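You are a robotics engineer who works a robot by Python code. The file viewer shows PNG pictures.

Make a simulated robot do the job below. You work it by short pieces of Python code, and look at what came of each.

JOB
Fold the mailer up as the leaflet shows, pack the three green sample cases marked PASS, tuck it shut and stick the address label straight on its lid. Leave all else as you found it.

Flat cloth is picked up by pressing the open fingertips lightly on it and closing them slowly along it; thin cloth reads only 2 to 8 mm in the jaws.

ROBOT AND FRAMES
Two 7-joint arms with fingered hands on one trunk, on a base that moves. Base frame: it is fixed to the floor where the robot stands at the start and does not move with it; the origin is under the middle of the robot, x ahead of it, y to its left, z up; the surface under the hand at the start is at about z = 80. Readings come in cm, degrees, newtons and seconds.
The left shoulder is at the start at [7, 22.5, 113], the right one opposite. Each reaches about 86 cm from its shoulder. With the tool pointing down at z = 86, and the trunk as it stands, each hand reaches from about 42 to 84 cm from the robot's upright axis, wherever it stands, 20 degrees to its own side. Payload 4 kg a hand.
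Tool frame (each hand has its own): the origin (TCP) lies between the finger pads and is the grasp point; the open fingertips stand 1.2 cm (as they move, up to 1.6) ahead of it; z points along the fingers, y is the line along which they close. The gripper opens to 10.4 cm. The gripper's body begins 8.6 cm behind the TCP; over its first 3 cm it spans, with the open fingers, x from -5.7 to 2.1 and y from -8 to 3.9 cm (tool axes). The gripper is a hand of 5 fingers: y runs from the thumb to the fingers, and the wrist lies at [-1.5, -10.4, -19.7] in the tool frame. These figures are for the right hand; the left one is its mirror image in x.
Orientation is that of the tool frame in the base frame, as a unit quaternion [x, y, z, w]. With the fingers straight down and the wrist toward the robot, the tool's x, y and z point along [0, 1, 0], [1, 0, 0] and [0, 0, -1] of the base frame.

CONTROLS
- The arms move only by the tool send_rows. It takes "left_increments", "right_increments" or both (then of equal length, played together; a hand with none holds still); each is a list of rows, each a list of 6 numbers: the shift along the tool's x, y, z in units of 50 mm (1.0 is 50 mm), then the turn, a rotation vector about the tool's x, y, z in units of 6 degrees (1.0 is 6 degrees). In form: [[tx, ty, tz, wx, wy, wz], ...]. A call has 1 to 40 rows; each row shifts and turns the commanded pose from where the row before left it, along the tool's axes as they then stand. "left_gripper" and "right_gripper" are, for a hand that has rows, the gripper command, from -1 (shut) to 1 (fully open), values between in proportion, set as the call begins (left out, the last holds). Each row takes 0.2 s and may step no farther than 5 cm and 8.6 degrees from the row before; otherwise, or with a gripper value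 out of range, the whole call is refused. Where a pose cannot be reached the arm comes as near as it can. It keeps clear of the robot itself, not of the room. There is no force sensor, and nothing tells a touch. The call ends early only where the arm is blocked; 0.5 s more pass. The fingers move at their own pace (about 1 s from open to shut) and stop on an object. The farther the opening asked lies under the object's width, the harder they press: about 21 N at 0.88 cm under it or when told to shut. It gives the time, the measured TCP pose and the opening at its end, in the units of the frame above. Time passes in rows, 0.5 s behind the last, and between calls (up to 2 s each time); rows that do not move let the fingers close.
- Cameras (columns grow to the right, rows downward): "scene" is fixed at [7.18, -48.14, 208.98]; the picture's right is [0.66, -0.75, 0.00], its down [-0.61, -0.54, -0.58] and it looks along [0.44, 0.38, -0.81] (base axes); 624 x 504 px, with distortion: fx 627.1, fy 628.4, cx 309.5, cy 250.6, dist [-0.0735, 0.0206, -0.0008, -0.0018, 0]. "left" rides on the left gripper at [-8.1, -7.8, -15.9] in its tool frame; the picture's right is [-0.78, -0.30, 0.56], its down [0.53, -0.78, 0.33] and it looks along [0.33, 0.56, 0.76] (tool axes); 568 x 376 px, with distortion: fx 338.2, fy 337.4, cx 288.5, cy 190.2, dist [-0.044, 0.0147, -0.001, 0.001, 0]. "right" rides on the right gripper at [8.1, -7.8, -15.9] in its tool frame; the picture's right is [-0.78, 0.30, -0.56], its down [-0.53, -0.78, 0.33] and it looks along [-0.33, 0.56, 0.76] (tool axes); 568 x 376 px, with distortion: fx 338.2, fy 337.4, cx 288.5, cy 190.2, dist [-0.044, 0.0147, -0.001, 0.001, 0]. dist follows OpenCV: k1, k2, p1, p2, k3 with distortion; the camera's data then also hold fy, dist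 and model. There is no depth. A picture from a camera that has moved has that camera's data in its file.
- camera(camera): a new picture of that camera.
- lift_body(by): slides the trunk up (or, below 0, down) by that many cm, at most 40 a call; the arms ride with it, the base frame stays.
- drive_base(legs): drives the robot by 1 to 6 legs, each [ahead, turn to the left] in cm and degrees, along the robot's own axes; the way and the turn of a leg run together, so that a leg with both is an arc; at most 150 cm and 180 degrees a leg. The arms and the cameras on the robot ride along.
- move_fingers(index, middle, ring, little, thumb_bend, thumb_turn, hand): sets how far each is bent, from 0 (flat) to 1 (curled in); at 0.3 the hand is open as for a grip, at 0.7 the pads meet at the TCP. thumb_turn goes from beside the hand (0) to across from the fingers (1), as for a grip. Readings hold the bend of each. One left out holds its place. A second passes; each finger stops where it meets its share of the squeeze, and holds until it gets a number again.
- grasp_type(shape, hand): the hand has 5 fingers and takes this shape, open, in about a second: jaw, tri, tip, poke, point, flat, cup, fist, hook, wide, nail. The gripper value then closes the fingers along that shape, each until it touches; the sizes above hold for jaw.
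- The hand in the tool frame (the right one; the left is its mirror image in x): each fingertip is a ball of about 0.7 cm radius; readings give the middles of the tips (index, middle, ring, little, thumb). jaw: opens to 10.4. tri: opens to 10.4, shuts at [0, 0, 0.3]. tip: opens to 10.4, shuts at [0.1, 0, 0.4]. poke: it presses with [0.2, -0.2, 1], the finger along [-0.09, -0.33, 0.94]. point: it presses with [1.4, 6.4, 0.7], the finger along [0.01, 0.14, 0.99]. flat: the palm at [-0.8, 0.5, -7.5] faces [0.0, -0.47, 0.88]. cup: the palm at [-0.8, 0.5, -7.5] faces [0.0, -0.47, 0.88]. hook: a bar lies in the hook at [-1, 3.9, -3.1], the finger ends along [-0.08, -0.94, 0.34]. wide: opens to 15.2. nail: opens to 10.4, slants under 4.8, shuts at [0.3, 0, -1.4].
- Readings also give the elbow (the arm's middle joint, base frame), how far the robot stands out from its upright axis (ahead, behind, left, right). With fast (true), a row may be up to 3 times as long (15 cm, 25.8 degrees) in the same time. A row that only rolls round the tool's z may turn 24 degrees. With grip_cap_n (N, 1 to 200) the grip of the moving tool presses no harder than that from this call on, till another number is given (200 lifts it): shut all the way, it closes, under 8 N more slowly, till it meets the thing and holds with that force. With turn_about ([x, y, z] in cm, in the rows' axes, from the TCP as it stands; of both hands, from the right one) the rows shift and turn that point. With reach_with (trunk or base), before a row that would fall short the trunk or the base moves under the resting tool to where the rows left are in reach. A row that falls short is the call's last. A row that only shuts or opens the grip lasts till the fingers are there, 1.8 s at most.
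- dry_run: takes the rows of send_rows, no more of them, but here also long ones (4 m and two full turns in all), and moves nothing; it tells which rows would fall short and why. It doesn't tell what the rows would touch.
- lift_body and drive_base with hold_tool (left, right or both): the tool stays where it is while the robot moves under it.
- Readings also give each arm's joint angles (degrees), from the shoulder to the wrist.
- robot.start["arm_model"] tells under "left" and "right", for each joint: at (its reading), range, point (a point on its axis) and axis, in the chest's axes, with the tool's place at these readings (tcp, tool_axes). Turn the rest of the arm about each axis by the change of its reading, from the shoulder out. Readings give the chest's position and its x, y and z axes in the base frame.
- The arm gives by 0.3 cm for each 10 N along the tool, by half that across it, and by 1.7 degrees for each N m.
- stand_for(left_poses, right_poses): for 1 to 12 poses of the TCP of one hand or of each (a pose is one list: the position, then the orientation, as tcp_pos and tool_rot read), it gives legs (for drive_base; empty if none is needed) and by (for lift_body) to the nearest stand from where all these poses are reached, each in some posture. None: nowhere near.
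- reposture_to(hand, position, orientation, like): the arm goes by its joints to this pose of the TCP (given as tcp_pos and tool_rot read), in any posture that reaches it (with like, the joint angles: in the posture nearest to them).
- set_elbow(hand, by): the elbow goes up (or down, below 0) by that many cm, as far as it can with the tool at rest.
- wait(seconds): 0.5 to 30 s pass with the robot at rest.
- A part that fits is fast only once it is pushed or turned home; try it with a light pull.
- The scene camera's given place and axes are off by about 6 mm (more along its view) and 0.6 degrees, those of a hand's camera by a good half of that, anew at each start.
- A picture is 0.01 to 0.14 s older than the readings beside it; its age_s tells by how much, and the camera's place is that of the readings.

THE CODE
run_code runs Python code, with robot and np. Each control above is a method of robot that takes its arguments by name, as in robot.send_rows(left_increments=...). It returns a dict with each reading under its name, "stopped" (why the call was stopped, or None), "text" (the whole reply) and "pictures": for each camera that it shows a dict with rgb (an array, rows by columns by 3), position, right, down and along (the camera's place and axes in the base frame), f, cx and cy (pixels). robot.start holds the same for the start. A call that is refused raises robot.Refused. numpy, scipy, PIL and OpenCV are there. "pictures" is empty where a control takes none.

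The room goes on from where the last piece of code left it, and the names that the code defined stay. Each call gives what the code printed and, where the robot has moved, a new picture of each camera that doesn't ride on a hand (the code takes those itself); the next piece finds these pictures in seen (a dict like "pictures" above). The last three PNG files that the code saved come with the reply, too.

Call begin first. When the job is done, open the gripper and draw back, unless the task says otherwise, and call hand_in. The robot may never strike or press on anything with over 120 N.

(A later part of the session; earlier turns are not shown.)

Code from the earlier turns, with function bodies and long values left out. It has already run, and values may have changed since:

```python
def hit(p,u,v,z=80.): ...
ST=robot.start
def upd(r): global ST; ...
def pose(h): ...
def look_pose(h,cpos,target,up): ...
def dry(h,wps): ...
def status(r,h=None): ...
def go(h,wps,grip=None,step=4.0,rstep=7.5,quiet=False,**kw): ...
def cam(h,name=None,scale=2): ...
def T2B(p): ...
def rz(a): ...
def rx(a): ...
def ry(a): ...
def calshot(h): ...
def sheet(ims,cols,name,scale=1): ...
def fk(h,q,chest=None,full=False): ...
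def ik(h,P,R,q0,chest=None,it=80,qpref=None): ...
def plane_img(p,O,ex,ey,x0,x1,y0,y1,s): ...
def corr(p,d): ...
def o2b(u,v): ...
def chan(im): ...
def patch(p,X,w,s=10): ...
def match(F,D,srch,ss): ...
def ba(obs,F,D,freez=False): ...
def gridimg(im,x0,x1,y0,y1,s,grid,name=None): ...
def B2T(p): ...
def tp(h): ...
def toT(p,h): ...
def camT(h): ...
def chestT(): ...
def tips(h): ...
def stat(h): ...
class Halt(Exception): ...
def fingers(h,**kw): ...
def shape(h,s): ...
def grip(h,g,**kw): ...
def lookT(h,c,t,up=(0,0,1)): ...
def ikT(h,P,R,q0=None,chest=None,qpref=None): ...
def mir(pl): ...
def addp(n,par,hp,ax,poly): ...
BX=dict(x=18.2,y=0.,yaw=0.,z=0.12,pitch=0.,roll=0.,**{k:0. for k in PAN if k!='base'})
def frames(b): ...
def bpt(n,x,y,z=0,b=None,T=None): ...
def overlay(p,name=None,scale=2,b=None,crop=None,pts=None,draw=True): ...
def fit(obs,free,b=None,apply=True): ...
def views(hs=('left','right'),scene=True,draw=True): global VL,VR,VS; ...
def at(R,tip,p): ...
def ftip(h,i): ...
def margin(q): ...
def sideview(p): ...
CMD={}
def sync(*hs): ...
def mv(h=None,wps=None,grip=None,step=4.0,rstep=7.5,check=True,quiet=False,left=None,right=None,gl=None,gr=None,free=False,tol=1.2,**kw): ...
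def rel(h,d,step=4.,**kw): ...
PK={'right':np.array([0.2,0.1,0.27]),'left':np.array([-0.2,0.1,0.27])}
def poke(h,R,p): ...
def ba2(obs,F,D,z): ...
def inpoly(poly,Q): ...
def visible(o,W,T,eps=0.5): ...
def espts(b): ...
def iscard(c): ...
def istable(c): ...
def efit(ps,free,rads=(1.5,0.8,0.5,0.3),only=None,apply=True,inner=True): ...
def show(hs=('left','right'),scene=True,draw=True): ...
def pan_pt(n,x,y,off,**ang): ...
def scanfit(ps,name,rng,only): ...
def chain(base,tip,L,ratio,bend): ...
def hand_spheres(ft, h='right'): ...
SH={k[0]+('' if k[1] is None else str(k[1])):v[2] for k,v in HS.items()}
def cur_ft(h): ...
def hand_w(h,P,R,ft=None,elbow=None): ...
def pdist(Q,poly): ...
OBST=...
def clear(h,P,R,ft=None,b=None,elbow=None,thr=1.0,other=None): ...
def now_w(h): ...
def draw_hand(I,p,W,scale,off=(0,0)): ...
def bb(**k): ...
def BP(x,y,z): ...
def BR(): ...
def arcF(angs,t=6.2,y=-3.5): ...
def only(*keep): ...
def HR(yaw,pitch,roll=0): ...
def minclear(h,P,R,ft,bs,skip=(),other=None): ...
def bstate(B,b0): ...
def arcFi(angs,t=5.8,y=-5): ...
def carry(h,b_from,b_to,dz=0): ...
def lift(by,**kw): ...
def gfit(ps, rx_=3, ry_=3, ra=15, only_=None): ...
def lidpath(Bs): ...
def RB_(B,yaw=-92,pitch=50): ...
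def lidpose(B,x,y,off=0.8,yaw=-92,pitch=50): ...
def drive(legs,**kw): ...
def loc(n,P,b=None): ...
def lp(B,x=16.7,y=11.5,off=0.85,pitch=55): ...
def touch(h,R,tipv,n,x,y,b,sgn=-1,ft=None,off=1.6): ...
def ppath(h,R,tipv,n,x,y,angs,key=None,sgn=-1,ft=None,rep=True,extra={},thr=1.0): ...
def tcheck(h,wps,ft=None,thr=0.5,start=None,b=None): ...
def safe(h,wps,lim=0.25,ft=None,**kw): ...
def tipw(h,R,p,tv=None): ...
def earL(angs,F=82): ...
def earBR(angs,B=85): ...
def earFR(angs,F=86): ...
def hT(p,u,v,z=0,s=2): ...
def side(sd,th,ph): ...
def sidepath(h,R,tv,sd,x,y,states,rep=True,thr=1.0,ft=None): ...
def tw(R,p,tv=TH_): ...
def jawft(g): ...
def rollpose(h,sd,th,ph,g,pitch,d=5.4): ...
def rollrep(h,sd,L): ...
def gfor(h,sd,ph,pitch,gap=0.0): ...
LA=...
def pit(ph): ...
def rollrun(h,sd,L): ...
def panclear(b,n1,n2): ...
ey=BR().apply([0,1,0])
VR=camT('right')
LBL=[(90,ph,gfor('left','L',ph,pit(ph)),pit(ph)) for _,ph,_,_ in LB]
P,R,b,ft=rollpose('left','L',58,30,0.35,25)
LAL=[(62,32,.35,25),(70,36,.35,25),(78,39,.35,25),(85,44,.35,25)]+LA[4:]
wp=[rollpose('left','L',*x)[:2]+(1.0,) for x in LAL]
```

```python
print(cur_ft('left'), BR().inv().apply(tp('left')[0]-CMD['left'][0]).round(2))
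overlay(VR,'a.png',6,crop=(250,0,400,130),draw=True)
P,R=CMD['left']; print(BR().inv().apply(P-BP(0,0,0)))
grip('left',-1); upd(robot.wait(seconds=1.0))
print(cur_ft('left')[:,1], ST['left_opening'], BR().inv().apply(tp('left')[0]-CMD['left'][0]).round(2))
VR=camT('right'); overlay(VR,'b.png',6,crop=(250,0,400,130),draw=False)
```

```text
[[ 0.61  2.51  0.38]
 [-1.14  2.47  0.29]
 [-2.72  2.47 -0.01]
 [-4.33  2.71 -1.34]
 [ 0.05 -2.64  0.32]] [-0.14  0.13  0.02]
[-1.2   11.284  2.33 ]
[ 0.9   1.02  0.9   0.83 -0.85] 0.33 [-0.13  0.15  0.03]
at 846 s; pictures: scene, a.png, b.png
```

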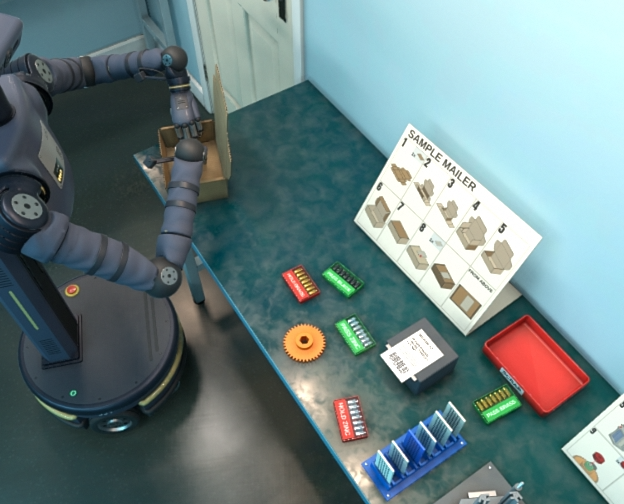

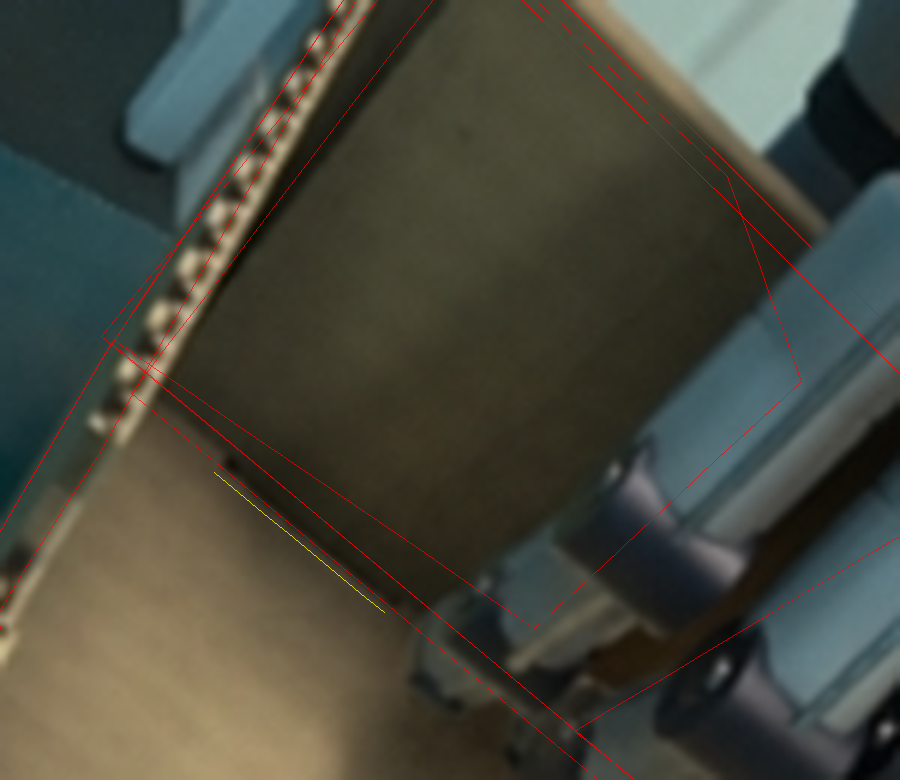

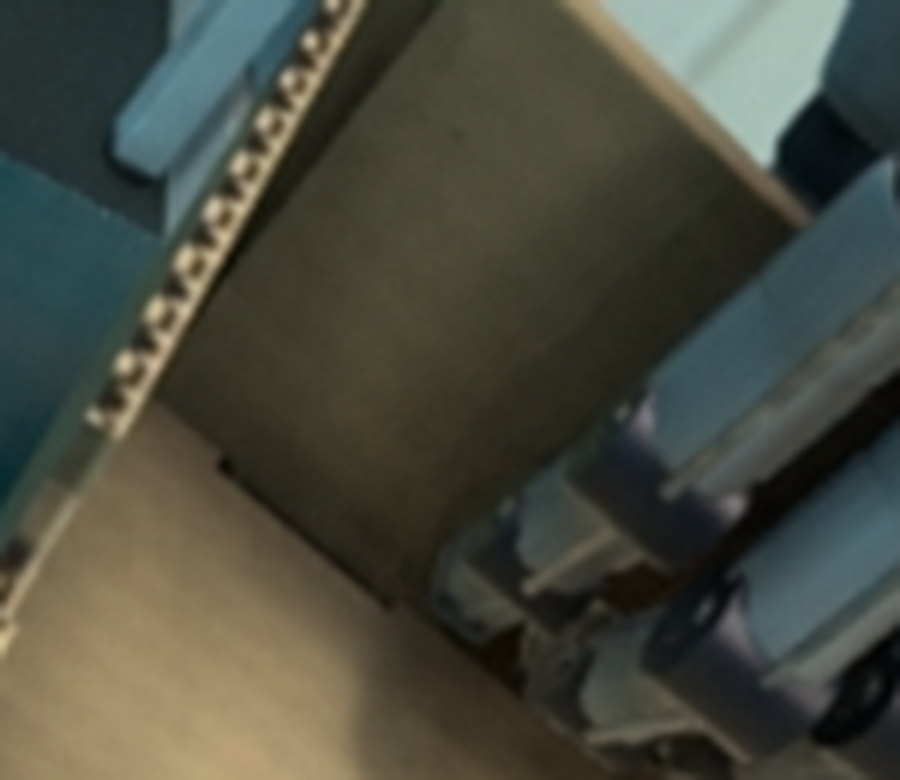

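```python
upd(robot.wait(seconds=10))
grip('left',-0.3); upd(robot.wait(seconds=2))
P,R=CMD['left']; mv('left',[(P+[0,0,4],R),(P+[0,0,9]+2*ey,R)],free=True)
P,R=CMD['right']; mv('right',[(P+[0,0,2],R,1.0),(P+[0,0,11],R)],free=True)
BX.update(F=88,B=87)
VS=camT('scene');VR=camT('right');VL=camT('left')
efit([VS,VR,VL],['x','y','yaw','F','B','lid'],rads=(0.6,0.4,0.3))
views(draw=False)
```

```text
left P [15.06 26.76 11.33] err [ 0.11  0.04 -0.  ] 0.29 open 3.62 J [30, 55, -13, 113, 100, -97, -49]
right P [ 9.43 10.94 11.88] err [ 0.05 -0.05  0.13] 0.06 open 5.19 J [57, 8, -54, 105, 69, -87, -11]
{'x': 11.82, 'y': 13.98, 'yaw': -19.85, 'F': 85.91, 'B': 90.98, 'lid': -12.46} n [161, 187, 225] med 0.54
at 862 s; pictures: scene, s.png, l.png, r.png
```

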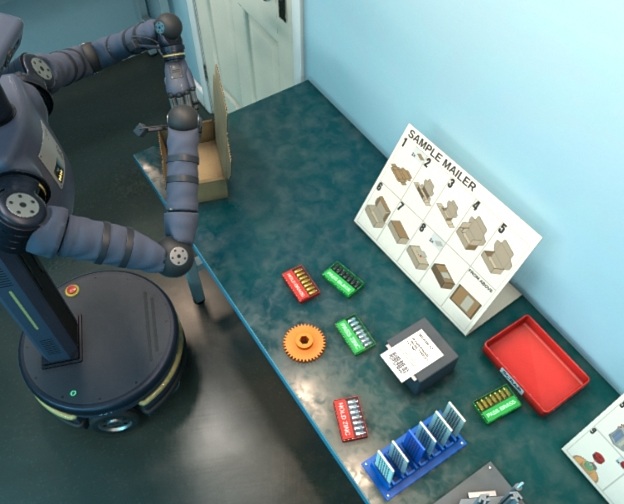

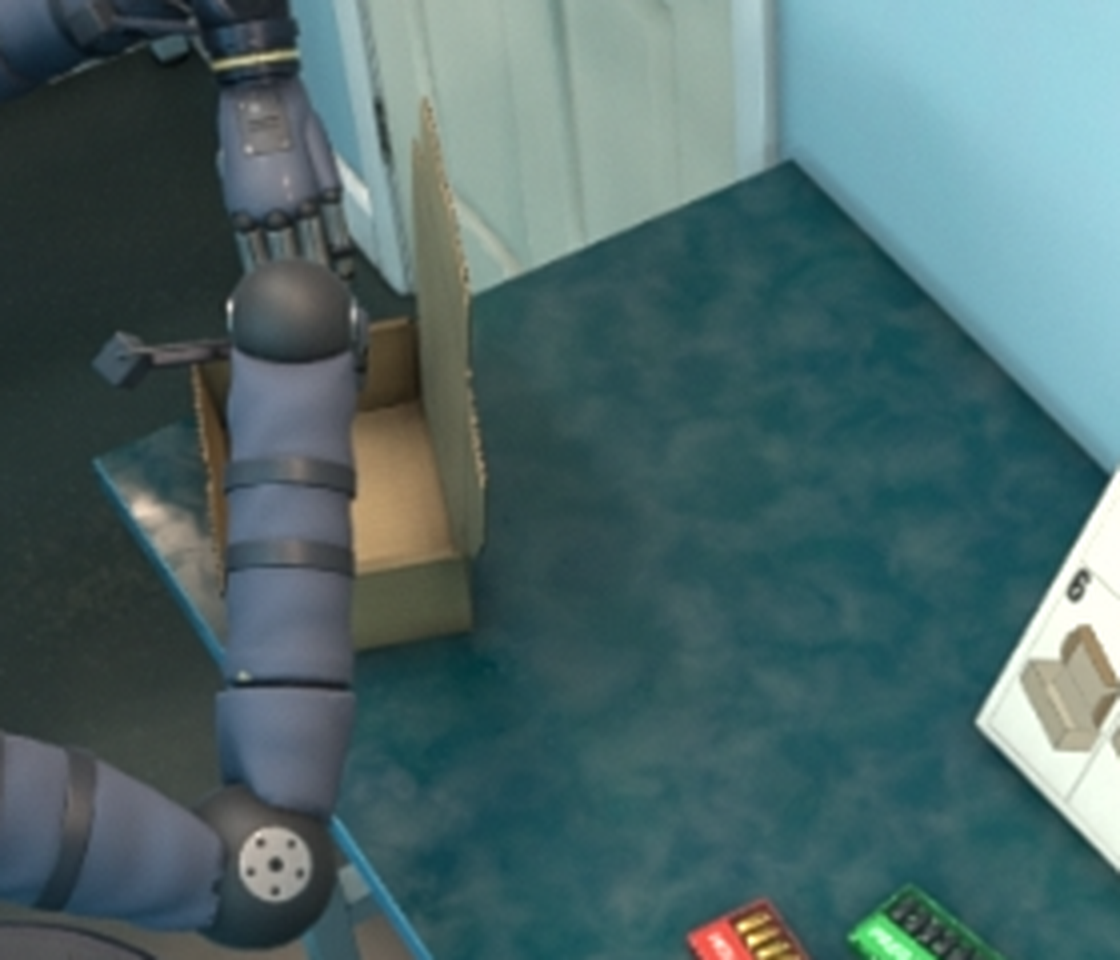

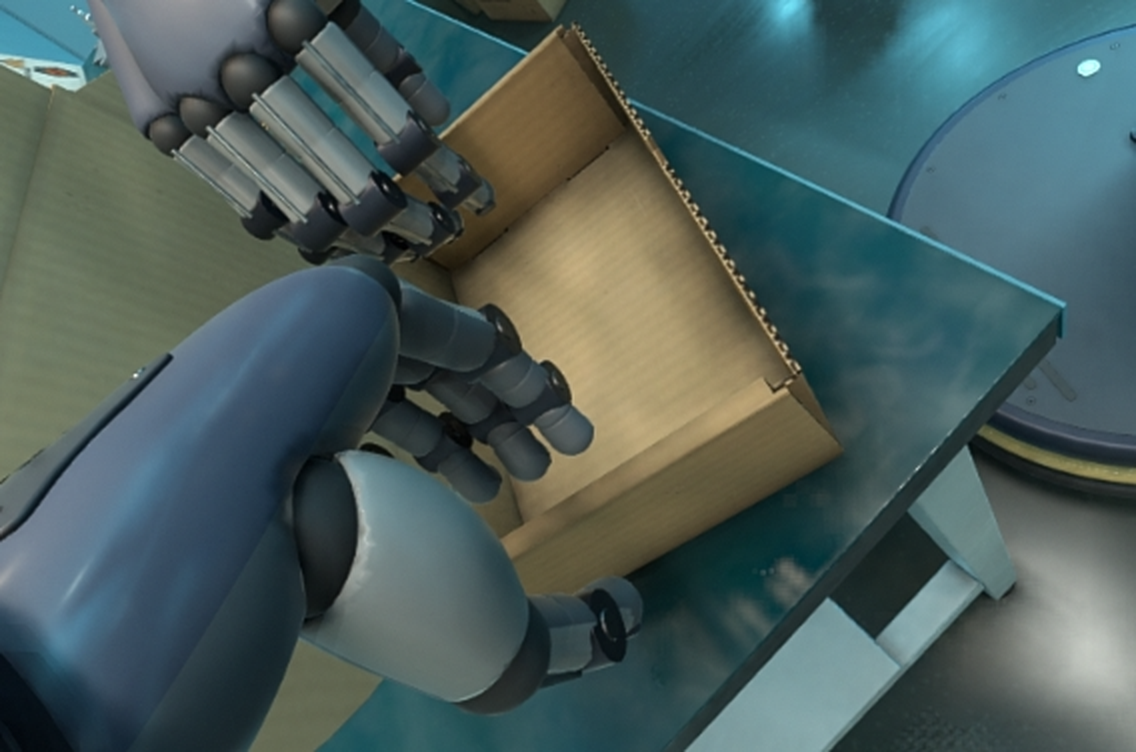

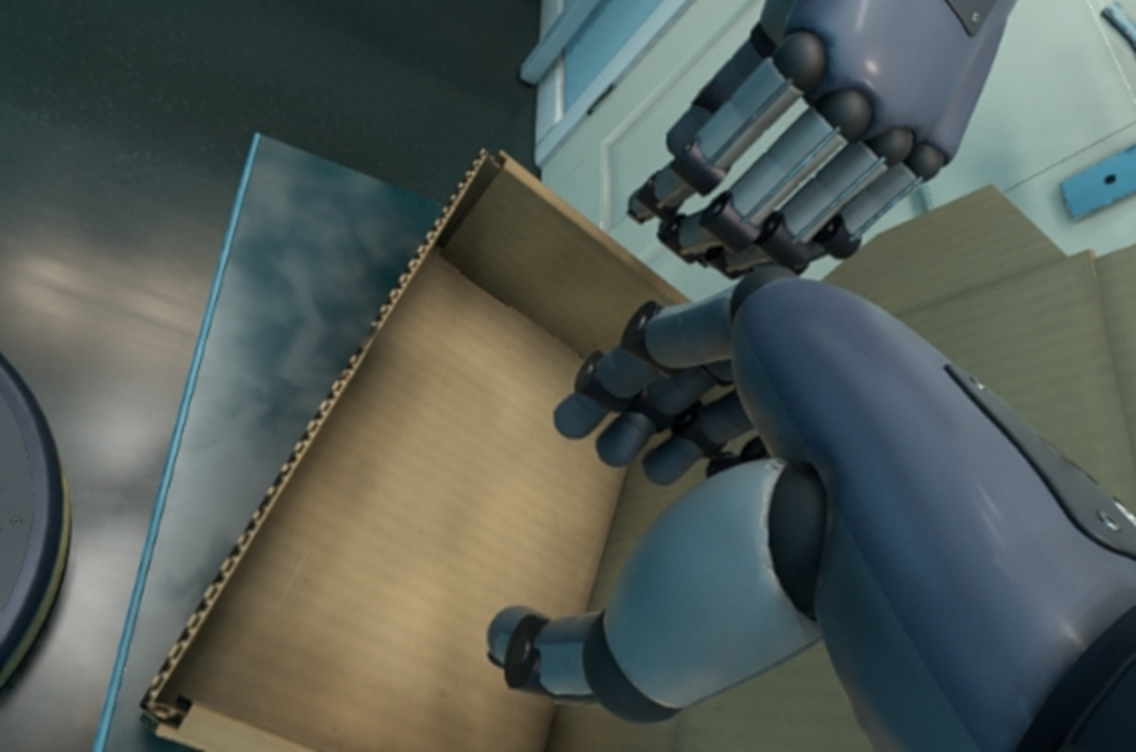

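```python
BX.update(x=11.65,y=13.92,yaw=-19.9,F=87,B=88,lid=-7.5,eBL=90,eFL=90); BX.update(side('L',90,180))
RL0=HR(-90,0); RR0=HR(90,0)
grip('right',-0.3)
safe('right',[(BP(-1,-11.2,11.5),BR()*RR0)])
safe('left',[(BP(-1,11.2,11.5),BR()*RL0)])
print(tcheck('right',[(BP(-1,-11.2,4.5),BR()*RR0)]),tcheck('left',[(BP(-1,11.2,4.5),BR()*RL0)]))
mv(left=[(BP(-1,11.2,4.5),BR()*RL0,2)],right=[(BP(-1,-11.2,4.5),BR()*RR0,2)])
old=dict(BX); BX.update(x=18.7,y=-2.5)
for h,R,y in(('left',RL0,11.2),('right',RR0,-11.2)):
    q,e1,e2=ikT(h,BP(-1,y,4.5),BR()*R,None); print(h,np.round(q),e1,margin(q))
BX.update(old)
views()
```

```text
right P [ 6.85  3.79 11.72] err [-0.05  0.06  0.22] 0.37 open 3.63 J [54, 20, -49, 113, 75, -89, -15]
left P [14.56 24.69 11.47] err [ 0.04 -0.1  -0.03] 0.31 open 3.62 J [33, 53, -16, 114, 98, -97, -46]
{} {}
left P [14.51 24.7   4.6 ] err [-0.01 -0.09  0.1 ] 0.35 open 3.62 J [23, 52, -17, 113, 92, -90, -53]
right P [6.72 3.77 4.52] err [-0.17  0.04  0.02] 0.18 open 3.63 J [46, 22, -53, 111, 69, -82, -21]
left [ 63.  39. -62.  88.  96. -73. -49.] 1.1234667099445444e-14 41.6308564246317
right [ 63.  37. -63.  87.  96. -73. -49.] 5.163671038754328e-14 41.90224897924551
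at 867 s; pictures: scene, s.png, l.png, r.png
```

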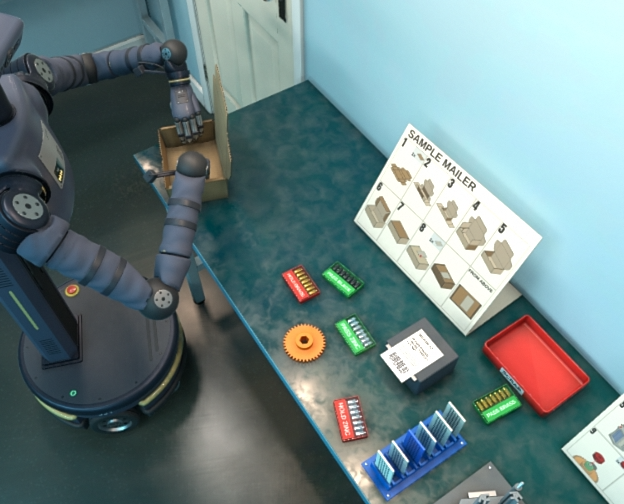

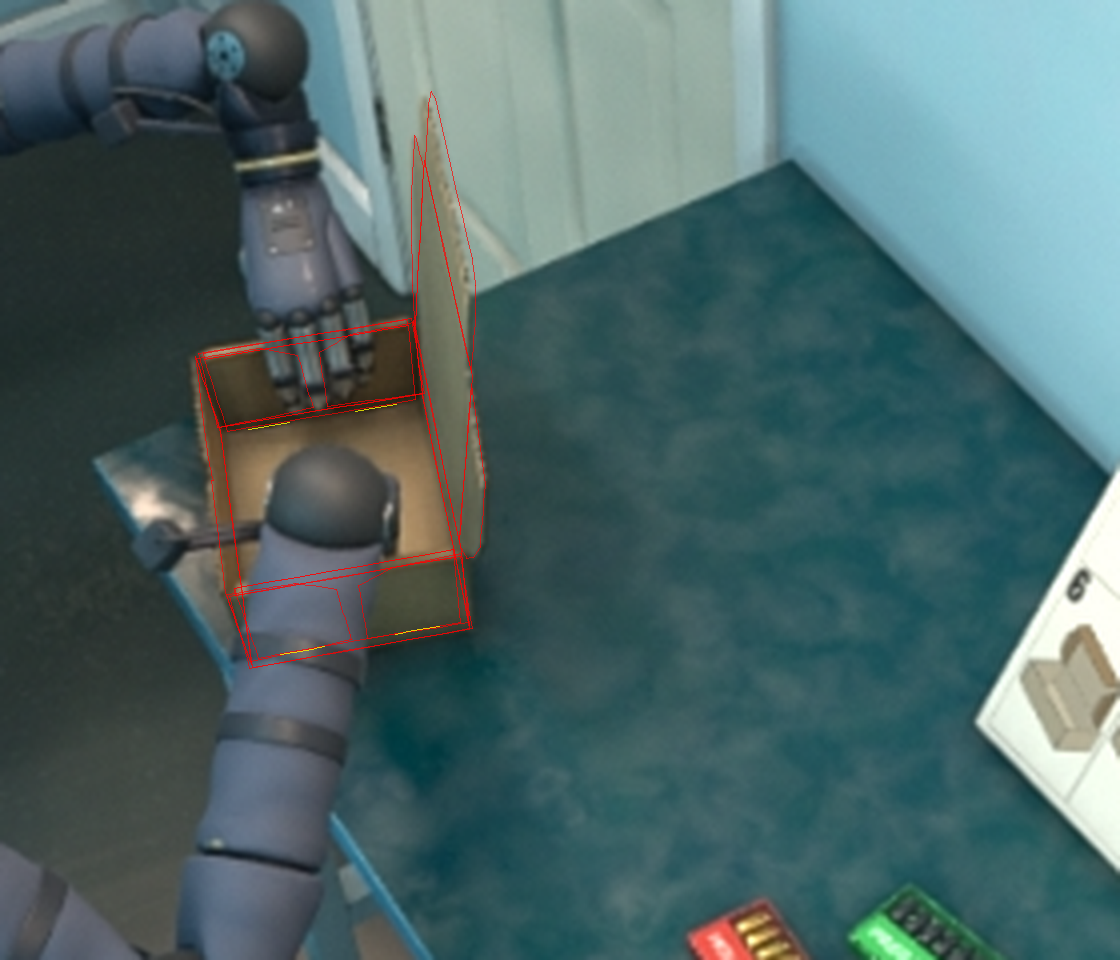

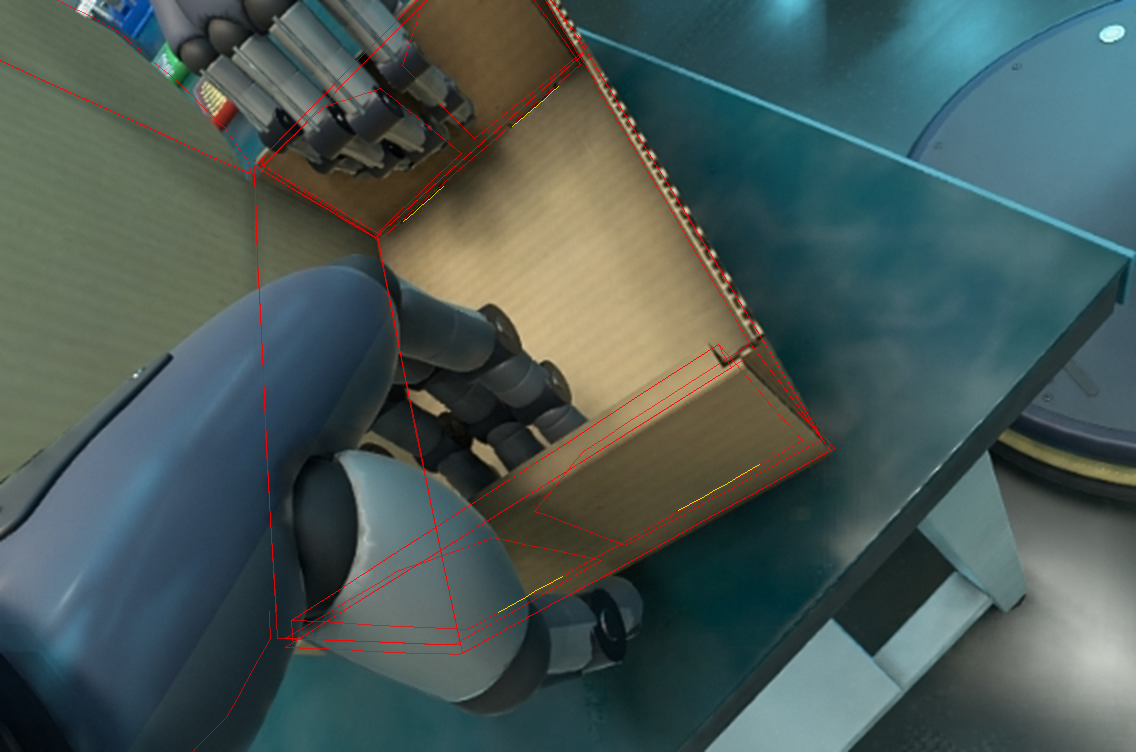

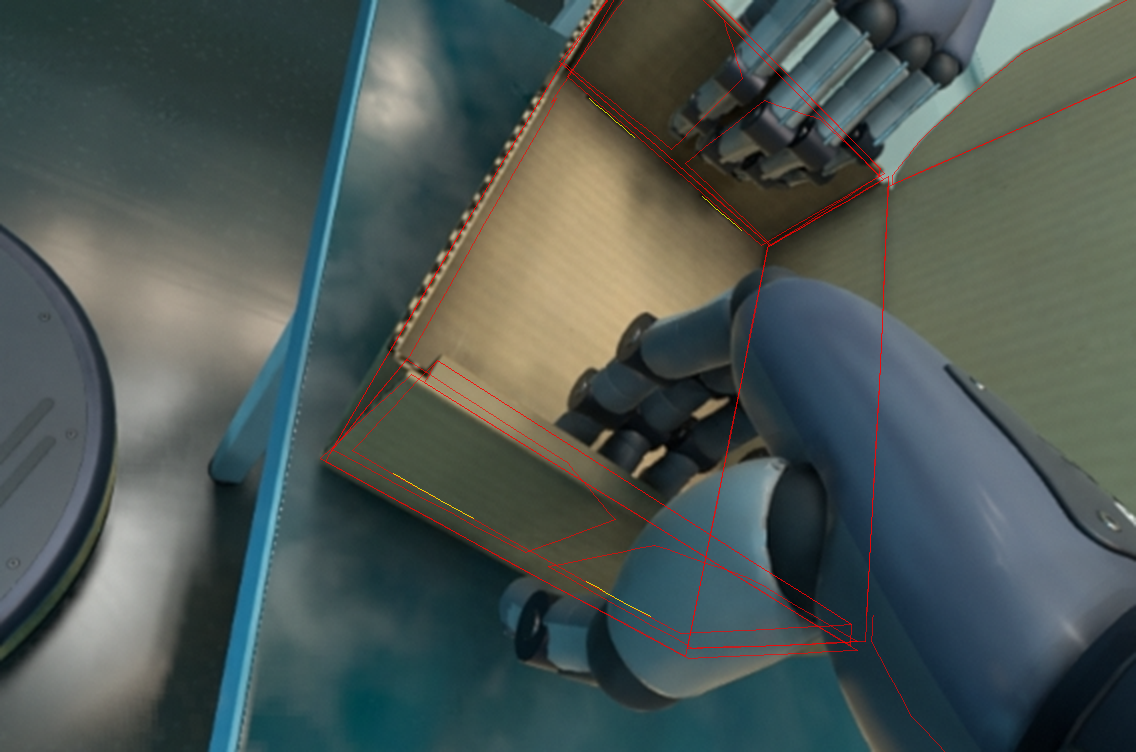

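```python
upd(robot.send_rows(left_increments=[[0]*6],right_increments=[[0]*6],left_gripper=-1,right_gripper=-1,grip_cap_n=12))
upd(robot.wait(seconds=1))
print(ST['left_opening'],ST['right_opening'])
PL,RLc=CMD['left']; PR,RRc=CMD['right']
d=np.array([18.7-BX['x'],-2.5-BX['y'],0]); up=np.array([0,0,1.0])
mv(left=[(PL+up,RLc,4,3),(PL+up+d,RLc,4,14),(PL+d,RLc,4,4)],right=[(PR+up,RRc,4,3),(PR+up+d,RRc,4,14),(PR+d,RRc,4,4)])
BX.update(x=18.7,y=-2.5)
upd(robot.send_rows(left_increments=[[0]*6],right_increments=[[0]*6],left_gripper=-0.3,right_gripper=-0.3,grip_cap_n=200))
upd(robot.wait(seconds=1))
mv(left=[(BP(-1,11.2,9),RLc),(BP(-3,13,14),RLc)],right=[(BP(-1,-11.2,9),RRc),(BP(-3,-13,14),RRc)],free=True)
SC=(150,90,430,330)
VS=camT('scene');VR=camT('right');VL=camT('left')
efit([VS,VR,VL],['x','y','yaw','lid'],rads=(0.8,0.5,0.3))
views()
```

```text
0.34 0.32
left P [21.3   8.35  5.3 ] err [-0.27 -0.03  0.8 ] 0.69 open 0.42 J [48, 27, -35, 88, 78, -92, -50]
right P [ 13.92 -12.51   5.09] err [-0.03  0.18  0.59] 0.81 open 0.32 J [52, 30, -44, 87, 83, -86, -49]
left P [20.26 10.95 14.05] err [-0.05  0.21  0.05] 0.44 open 3.59 J [54, 30, -31, 95, 85, -100, -40]
right P [ 11.36 -13.79  14.01] err [-0.09 -0.09  0.01] 0.17 open 3.51 J [59, 33, -39, 94, 90, -94, -41]
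{'x': 18.51, 'y': -2.26, 'yaw': -20.82, 'lid': -8.2} n [276, 198, 271] med 0.69
at 879 s; pictures: scene, s.png, l.png, r.png
```

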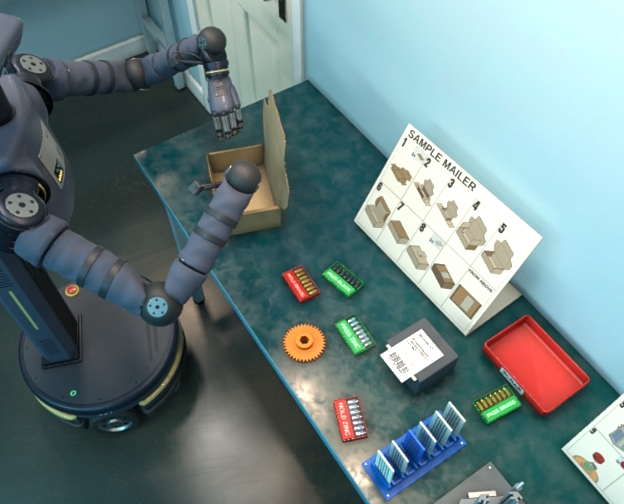

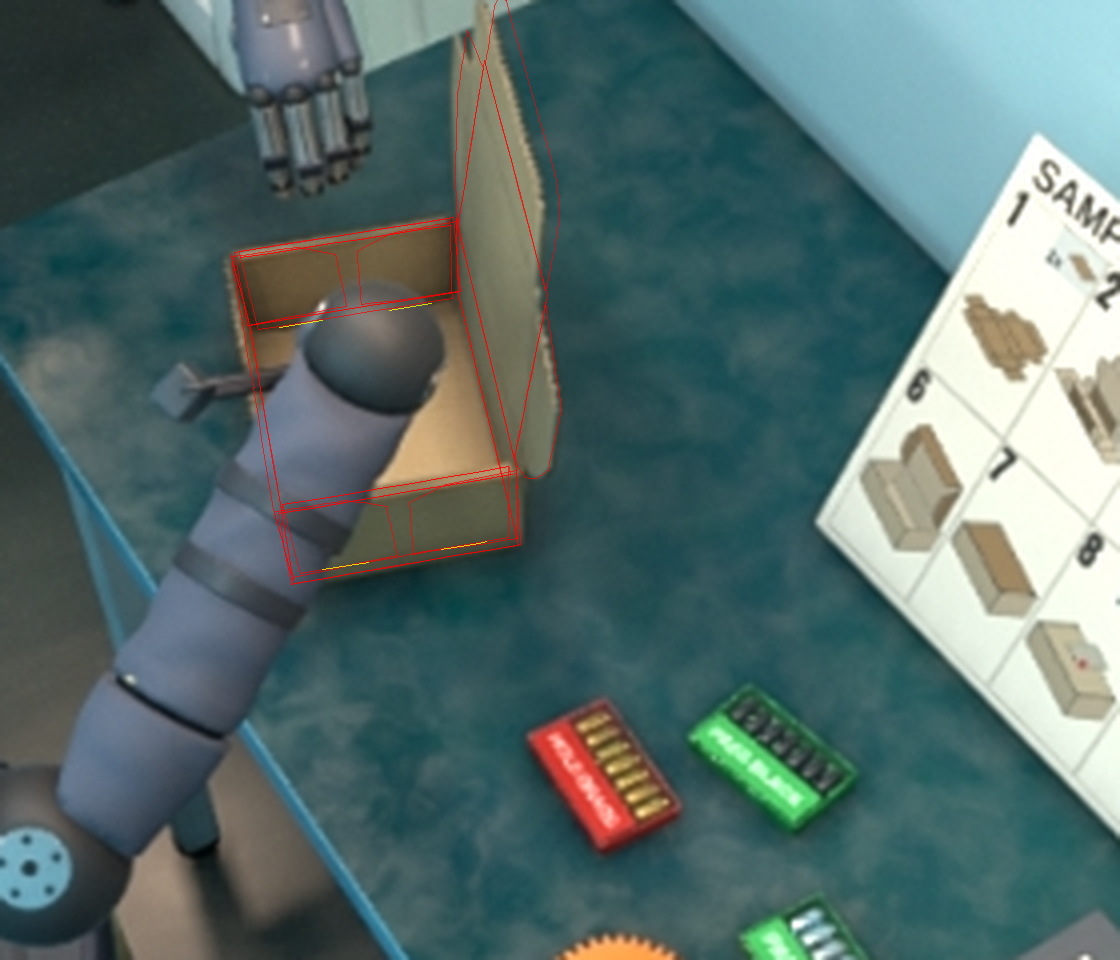

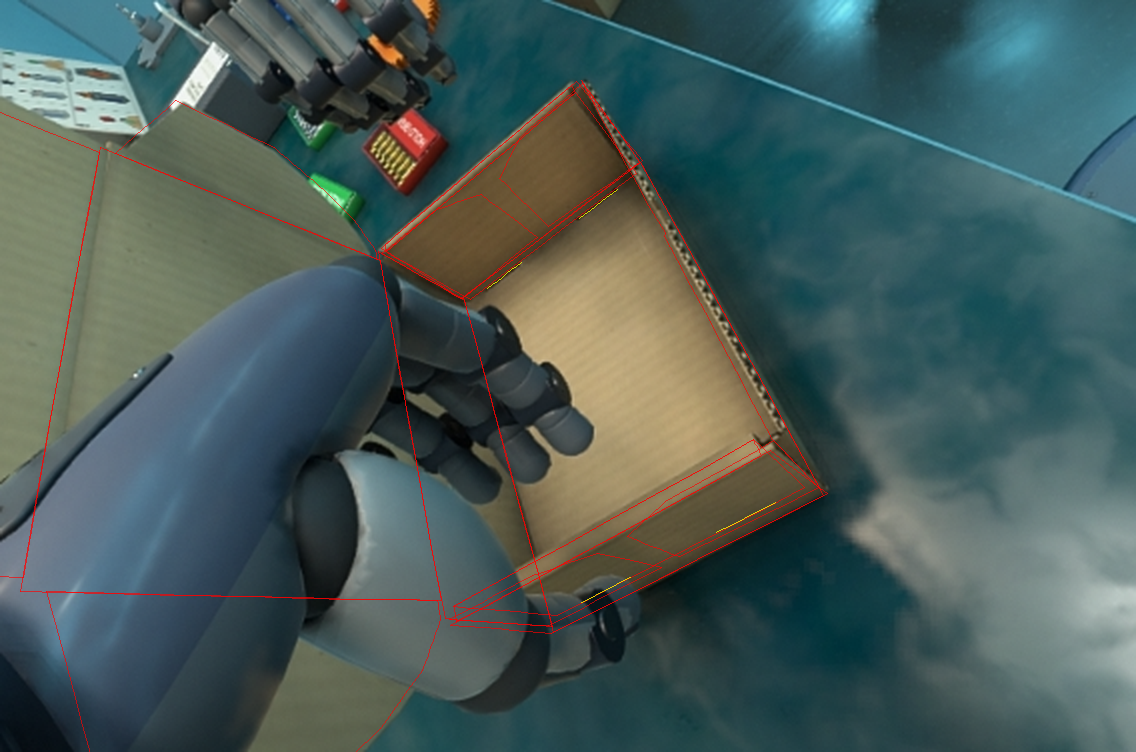

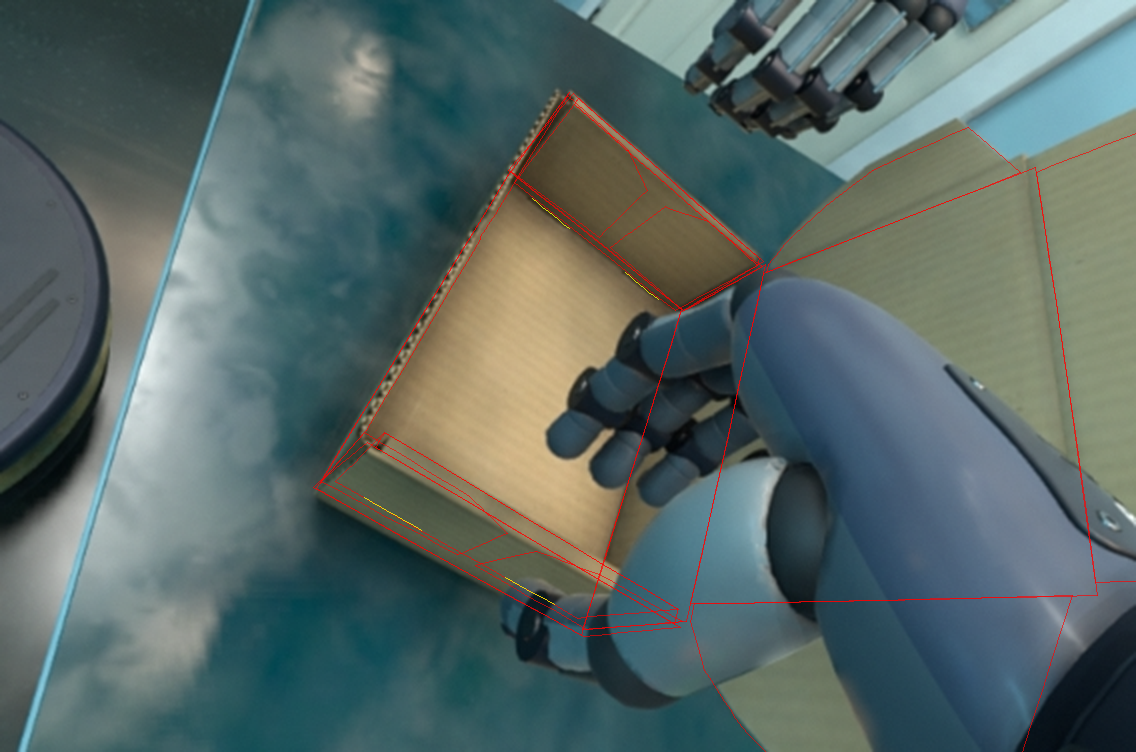

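```python
BX.update(lid=-6.5,F=86,B=87.5,fL=-3,fR=0)
efit([VS,VR,VL],['x','y','yaw','lid','F','B'],rads=(0.5,0.3))
print(SH.keys())
LAM=lambda f: np.interp(f,[0,5,10,20,35,45,55],[0,4,7,10,7,2,0])
def flappath(h,sd,Rf,fs,x=22.3,y=15.7,ft='poke',oth=None,rep=True,thr=0.8):
    sg=1 if sd=='L' else -1; n='f'+sd; out=[]; worst={}; mg=999; q=None; f0=BX[n]
    for f in fs:
        b=bb(**{n:f,'lid':BX['lid']+LAM(f-f0)}); R=BR()*Rf(f)
        P,off=touch(h,R,PK[h],n,x,sg*y,b,-1,ft,off=1.0); out.append((P,R))
        if rep:
            q,e1,e2=ikT(h,P,R,q); mg=min(mg,margin(q) if e1<0.2 else -e1)
            for k,v in clear(h,P,R,ft,b,elbow=fk(h,q,chestT(),True)[2][3],thr=thr,other=oth).items():
                if k not in worst or v<worst[k][0]: worst[k]=(v,f)
    if rep: print('margin',round(mg,1),dict(sorted(worst.items(),key=lambda x:x[1])))
    return out
FS=[-15,-3,2,7,17,32,45,60,75,90,103,113]
for yw in (90,70,50):
    Rh=BR()*HR(yw,0); Ph=BP(-1,0,1.5)
    q,e1,e2=ikT('right',Ph,Rh,None)
    print(yw,round(margin(q)),clear('right',Ph,Rh,jawft(0.4),bb(lid=BX['lid']+15,fL=90),thr=1.5))
oth=hand_w('right',BP(-1,0,1.5),BR()*HR(70,0),jawft(0.4))[0]
for y0,y1,pt in [(-100,-70,40),(-110,-70,40),(-110,-70,55),(-120,-80,30),(-100,-80,25),(-120,-70,50)]:
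    print(y0,y1,pt,end=' '); flappath('left','L',lambda f:HR(np.interp(f,[0,113],[y0,y1]),pt),FS,oth=oth)
```

```text
{'x': 18.48, 'y': -2.23, 'yaw': -20.37, 'lid': -1.24, 'F': 86.35, 'B': 84.4} n [283, 207, 273] med 0.58
dict_keys(['jaw1', 'jaw-1', 'nail0.0', 'nail-1', 'poke', 'point', 'flat', 'wide1', 'hook'])
90 45 {'midT/base': 0.22, 'idxT/base': 0.25, 'thbT/base': 0.28, 'midT/table': 0.42, 'idxT/table': 0.45, 'thbT/table': 0.48, 'rngT/base': 0.6, 'wrist/lid': 0.8, 'wrist/tuck': 0.8, 'rngT/table': 0.8, 'wrist/fR': 0.85}
70 48 {'midT/base': 0.22, 'idxT/base': 0.25, 'thbT/base': 0.28, 'midT/table': 0.42, 'idxT/table': 0.45, 'thbT/table': 0.48, 'rngT/base': 0.6, 'rngT/table': 0.8}
50 45 {'midT/base': 0.22, 'idxT/base': 0.25, 'thbT/base': 0.28, 'midT/table': 0.42, 'idxT/table': 0.45, 'thbT/table': 0.48, 'rngT/base': 0.6, 'rngT/table': 0.8}
-100 -70 40 margin -2.1 {'idx/fL': (-0.0, -15), 'idxT/fL': (-0.0, 17), 'mid/fL': (0.02, 113)}
-110 -70 40 margin -73.7 {'idx/fL': (-0.0, -15), 'idxT/fL': (-0.0, 7), 'mid/fL': (0.02, 113)}
-110 -70 55 margin -76.6 {'idx/fL': (-0.0, -15), 'idxT/fL': (0.0, 2)}
-120 -80 30 margin -68.1 {'idx/fL': (0.0, -15), 'idxT/fL': (-0.0, 17), 'mid/fL': (-0.0, 45), 'rng/fL': (0.49, 113)}
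-100 -80 25 margin -75.2 {'idx/fL': (-0.0, -15), 'mid/fL': (0.0, 60), 'idxT/fL': (0.12, 17), 'thbT/fL': (0.42, -15), 'rng/fL': (0.48, 113)}
-120 -70 50 margin -4.3 {'idx/fL': (0.0, -15), 'idxT/fL': (-0.0, 2), 'mid/fL': (0.7, -3)}
at 879 s; pictures: none, as the robot has not moved
```

```python
print(chestT()); print({k:v for k,v in ST.items() if 'stand' in k or 'out' in k or 'chest' in k})
print(OBST)
```

```text
(array([-32.92408034,  15.98604639,  31.91      ]), array([[ 9.37857675e-01,  3.47100262e-01,  2.19412394e-04],
       [-3.47100262e-01,  9.37857675e-01, -4.31068599e-05],
       [-2.00000000e-04, -1.00000000e-04,  1.00000000e+00]]))
{"left joints allow a turn about the tool's z of": [130.0, -200.0], "right joints allow a turn about the tool's z of": [200.0, -130.0], 'stands out': [58.8, 27.0, 46.1, 47.6], 'chest position': [33.81, 70.02, 111.91], 'chest axes': [[0.8115, -0.5844, -0.0002], [0.5844, 0.8115, -0.0001], [0.0002, -0.0001, 1.0]]}
{'table': ([-0.35, -150, -3.2], [62, 30.1, 0]), 'wall': ([59, -200, -80], [80, 200, 100]), 'leaflet': ([38, -70, 0], [60, -24.5, 28]), 'redcase': ([12.5, -39, 0], [20, -28.8, 2.2]), 'black': ([22, -45, 0], [30, -33, 2.2]), 'disp': ([19, -72, 0], [34, -56, 8])}
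at 879 s; pictures: none, as the robot has not moved
```

```python
def chest_at(x,y,z,hd): return np.array([x,y,z],float),rz(hd).as_matrix()
def ikpath(h,wps,chest=None,q=None):
    mg=999; qs=[]
    if q is None: q=np.array(ST[h+'_joint angles'],float)
    for w in wps:
        q,e1,e2=ikT(h,w[0],w[1],q,chest); mg=min(mg,margin(q) if e1<0.2 and e2<1 else -max(e1,e2)); qs.append(q)
    return round(float(mg),1),np.round(qs[0]).astype(int).tolist(),np.round(qs[-1]).astype(int).tolist()
c0=chestT()[0]; hd=np.array([np.cos(np.radians(-20.3)),np.sin(np.radians(-20.3)),0])
for y0,y1,pt in [(-100,-70,40),(-110,-70,50),(-90,-60,50)]:
    fp=flappath('left','L',lambda f:HR(np.interp(f,[0,113],[y0,y1]),pt),FS,rep=False)
    for adv,z,dh in [(0,32,0),(7,32,0),(11,32,0),(7,40,0),(0,32,-20),(5,32,-20),(5,40,-20)]:
        c=c0+adv*hd; ch=chest_at(c[0],c[1],z,-20.3+dh)
        print((y0,y1,pt),(adv,z,dh),ikpath('left',fp[::-1],ch),ikpath('right',[(BP(-1,0,1.5),BR()*HR(70,0))],ch)[0])
```

```text
(-100, -70, 40) (0, 32, 0) (-2.3, [38, 29, -17, 92, 96, -65, -48], [81, 13, -19, 3, 94, -108, -102]) 48.3
(-100, -70, 40) (7, 32, 0) (15.4, [27, 34, -14, 109, 95, -62, -41], [61, 26, -31, 47, 119, -100, -82]) 36.2
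(-100, -70, 40) (11, 32, 0) (19.7, [21, 37, -11, 117, 95, -60, -38], [53, 32, -29, 64, 121, -95, -75]) 28.0
(-100, -70, 40) (7, 40, 0) (14.3, [19, 30, -13, 104, 95, -62, -54], [58, 23, -31, 37, 114, -101, -93]) 42.9
(-100, -70, 40) (0, 32, -20) (11.6, [9, 42, 17, 107, 100, -66, -45], [55, 46, -19, 43, 120, -103, -84]) 20.6
(-100, -70, 40) (5, 32, -20) (17.2, [-1, 41, 23, 118, 100, -65, -42], [38, 50, -9, 65, 124, -98, -77]) 26.5
(-100, -70, 40) (5, 40, -20) (16.9, [-6, 33, 22, 112, 98, -65, -55], [34, 47, -10, 57, 121, -98, -87]) 24.8
(-110, -70, 50) (0, 32, 0) (-7.7, [32, 23, -8, 91, 99, -66, -57], [72, 15, -15, 18, 103, -113, -94]) 48.3
(-110, -70, 50) (7, 32, 0) (-6.0, [20, 27, -5, 107, 99, -63, -51], [75, 14, -22, 8, 107, -114, -100]) 36.2
(-110, -70, 50) (11, 32, 0) (6.6, [14, 29, -3, 116, 99, -62, -48], [58, 26, -30, 47, 128, -108, -84]) 28.0
(-110, -70, 50) (7, 40, 0) (-4.3, [14, 23, -5, 100, 101, -65, -65], [63, 16, -20, 18, 105, -114, -103]) 42.9
(-110, -70, 50) (0, 32, -20) (-8.4, [8, 32, 23, 106, 103, -69, -53], [68, 38, -16, 15, 111, -114, -98]) 20.6
(-110, -70, 50) (5, 32, -20) (4.1, [-1, 31, 28, 116, 103, -68, -50], [47, 46, -14, 48, 131, -111, -84]) 26.5
(-110, -70, 50) (5, 40, -20) (1.0, [-6, 24, 26, 109, 104, -69, -65], [47, 42, -18, 35, 126, -114, -98]) 24.8
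(-90, -60, 50) (0, 32, 0) (-2.0, [26, 24, -9, 100, 91, -55, -48], [78, 14, -2, 3, 90, -103, -102]) 48.3
(-90, -60, 50) (7, 32, 0) (22.5, [15, 29, -6, 115, 90, -52, -42], [49, 25, -15, 57, 116, -92, -77]) 36.2
(-90, -60, 50) (11, 32, 0) (20.6, [8, 31, -4, 123, 89, -51, -40], [41, 28, -13, 71, 118, -89, -72]) 28.0
(-90, -60, 50) (7, 40, 0) (20.3, [8, 23, -5, 108, 93, -53, -59], [47, 22, -16, 46, 113, -95, -89]) 42.9
(-90, -60, 50) (0, 32, -20) (18.6, [2, 31, 24, 114, 94, -59, -46], [41, 42, 2, 53, 118, -96, -79]) 20.6
(-90, -60, 50) (5, 32, -20) (20.4, [-7, 28, 29, 124, 94, -59, -44], [26, 43, 11, 71, 121, -92, -72]) 26.5
(-90, -60, 50) (5, 40, -20) (20.9, [-11, 20, 28, 116, 96, -60, -60], [24, 40, 9, 62, 119, -94, -84]) 24.8
at 879 s; pictures: none, as the robot has not moved
```

```python
overlay(VS,'a.png',6,crop=(110,190,260,330),draw=False)
print(hit(VS,197,300,-80),hit(VS,191,297,-80),hit(VS,203,297,-80))
print(hit(VS,184,345,-80+25))
```

```text
[  5.16409504  25.58399919 -80.        ] [  3.8133002   28.09114319 -80.        ] [  7.76941223  25.52347992 -80.        ]
[-10.17179833  -3.0128048  -55.        ]
at 879 s; pictures: a.png
```

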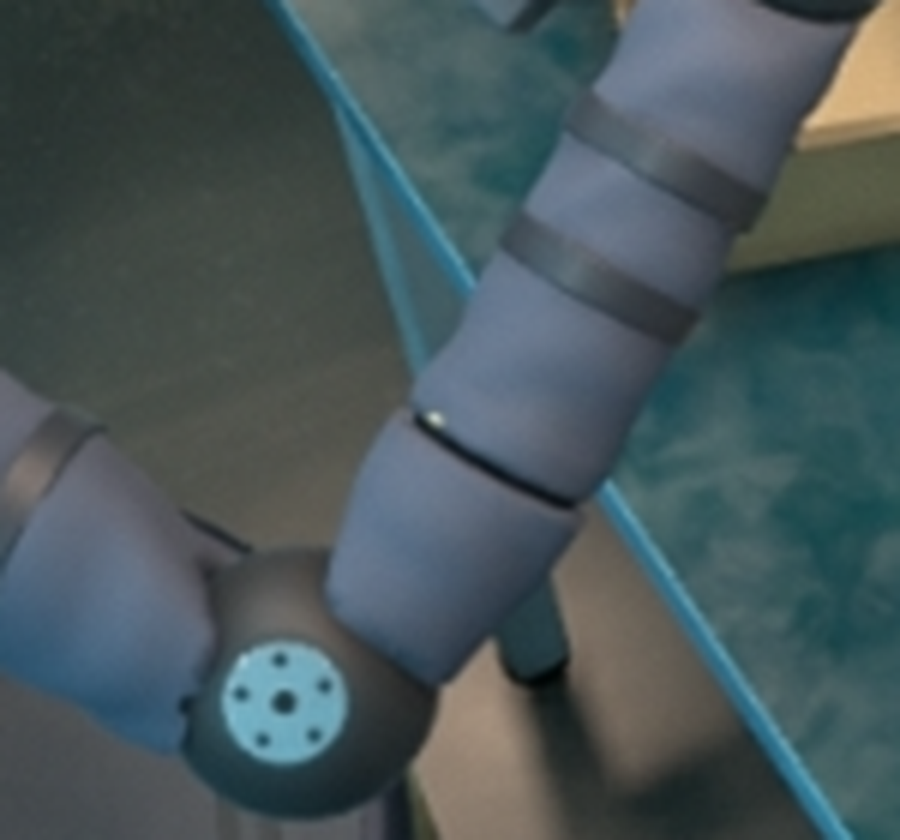

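```python
safe('left',[(BP(-3,16,17),BR()*HR(-70,10))]); safe('right',[(BP(-3,-13,17),BR()*HR(70,0))])
drive([[0,-27],[10.9,0],[0,20]],hold_tool='both')
stat('left');stat('right')
print(BR().inv().apply(tp('left')[0]-BP(0,0,0)),BR().inv().apply(tp('right')[0]-BP(0,0,0)))
views()
```

```text
left P [21.3  13.82 17.01] err [0.07 0.01 0.01] 0.21 open 3.59 J [46, 37, -19, 105, 84, -91, -27]
right P [ 11.28 -13.42  16.99] err [ 0.14 -0.05 -0.01] 0.03 open 3.51 J [59, 36, -38, 104, 82, -90, -17]
chest [-25.6   7.9  31.9] -27.9
left P [21.28 13.46 16.87] open 3.59 bend [0.56, 0.56, 0.56, 0.56, 0.56, 1.0] J [12, 55, 16, 127, 98, -90, -24]
right P [ 11.2  -13.59  16.83] open 3.51 bend [0.56, 0.56, 0.56, 0.56, 0.57, 1.0] J [59, 26, -44, 118, 76, -92, -2]
[-2.83952598 15.68859807 16.87      ] [ -2.8693124  -13.17968232  16.83      ]
at 892 s; pictures: scene, s.png, l.png, r.png
```

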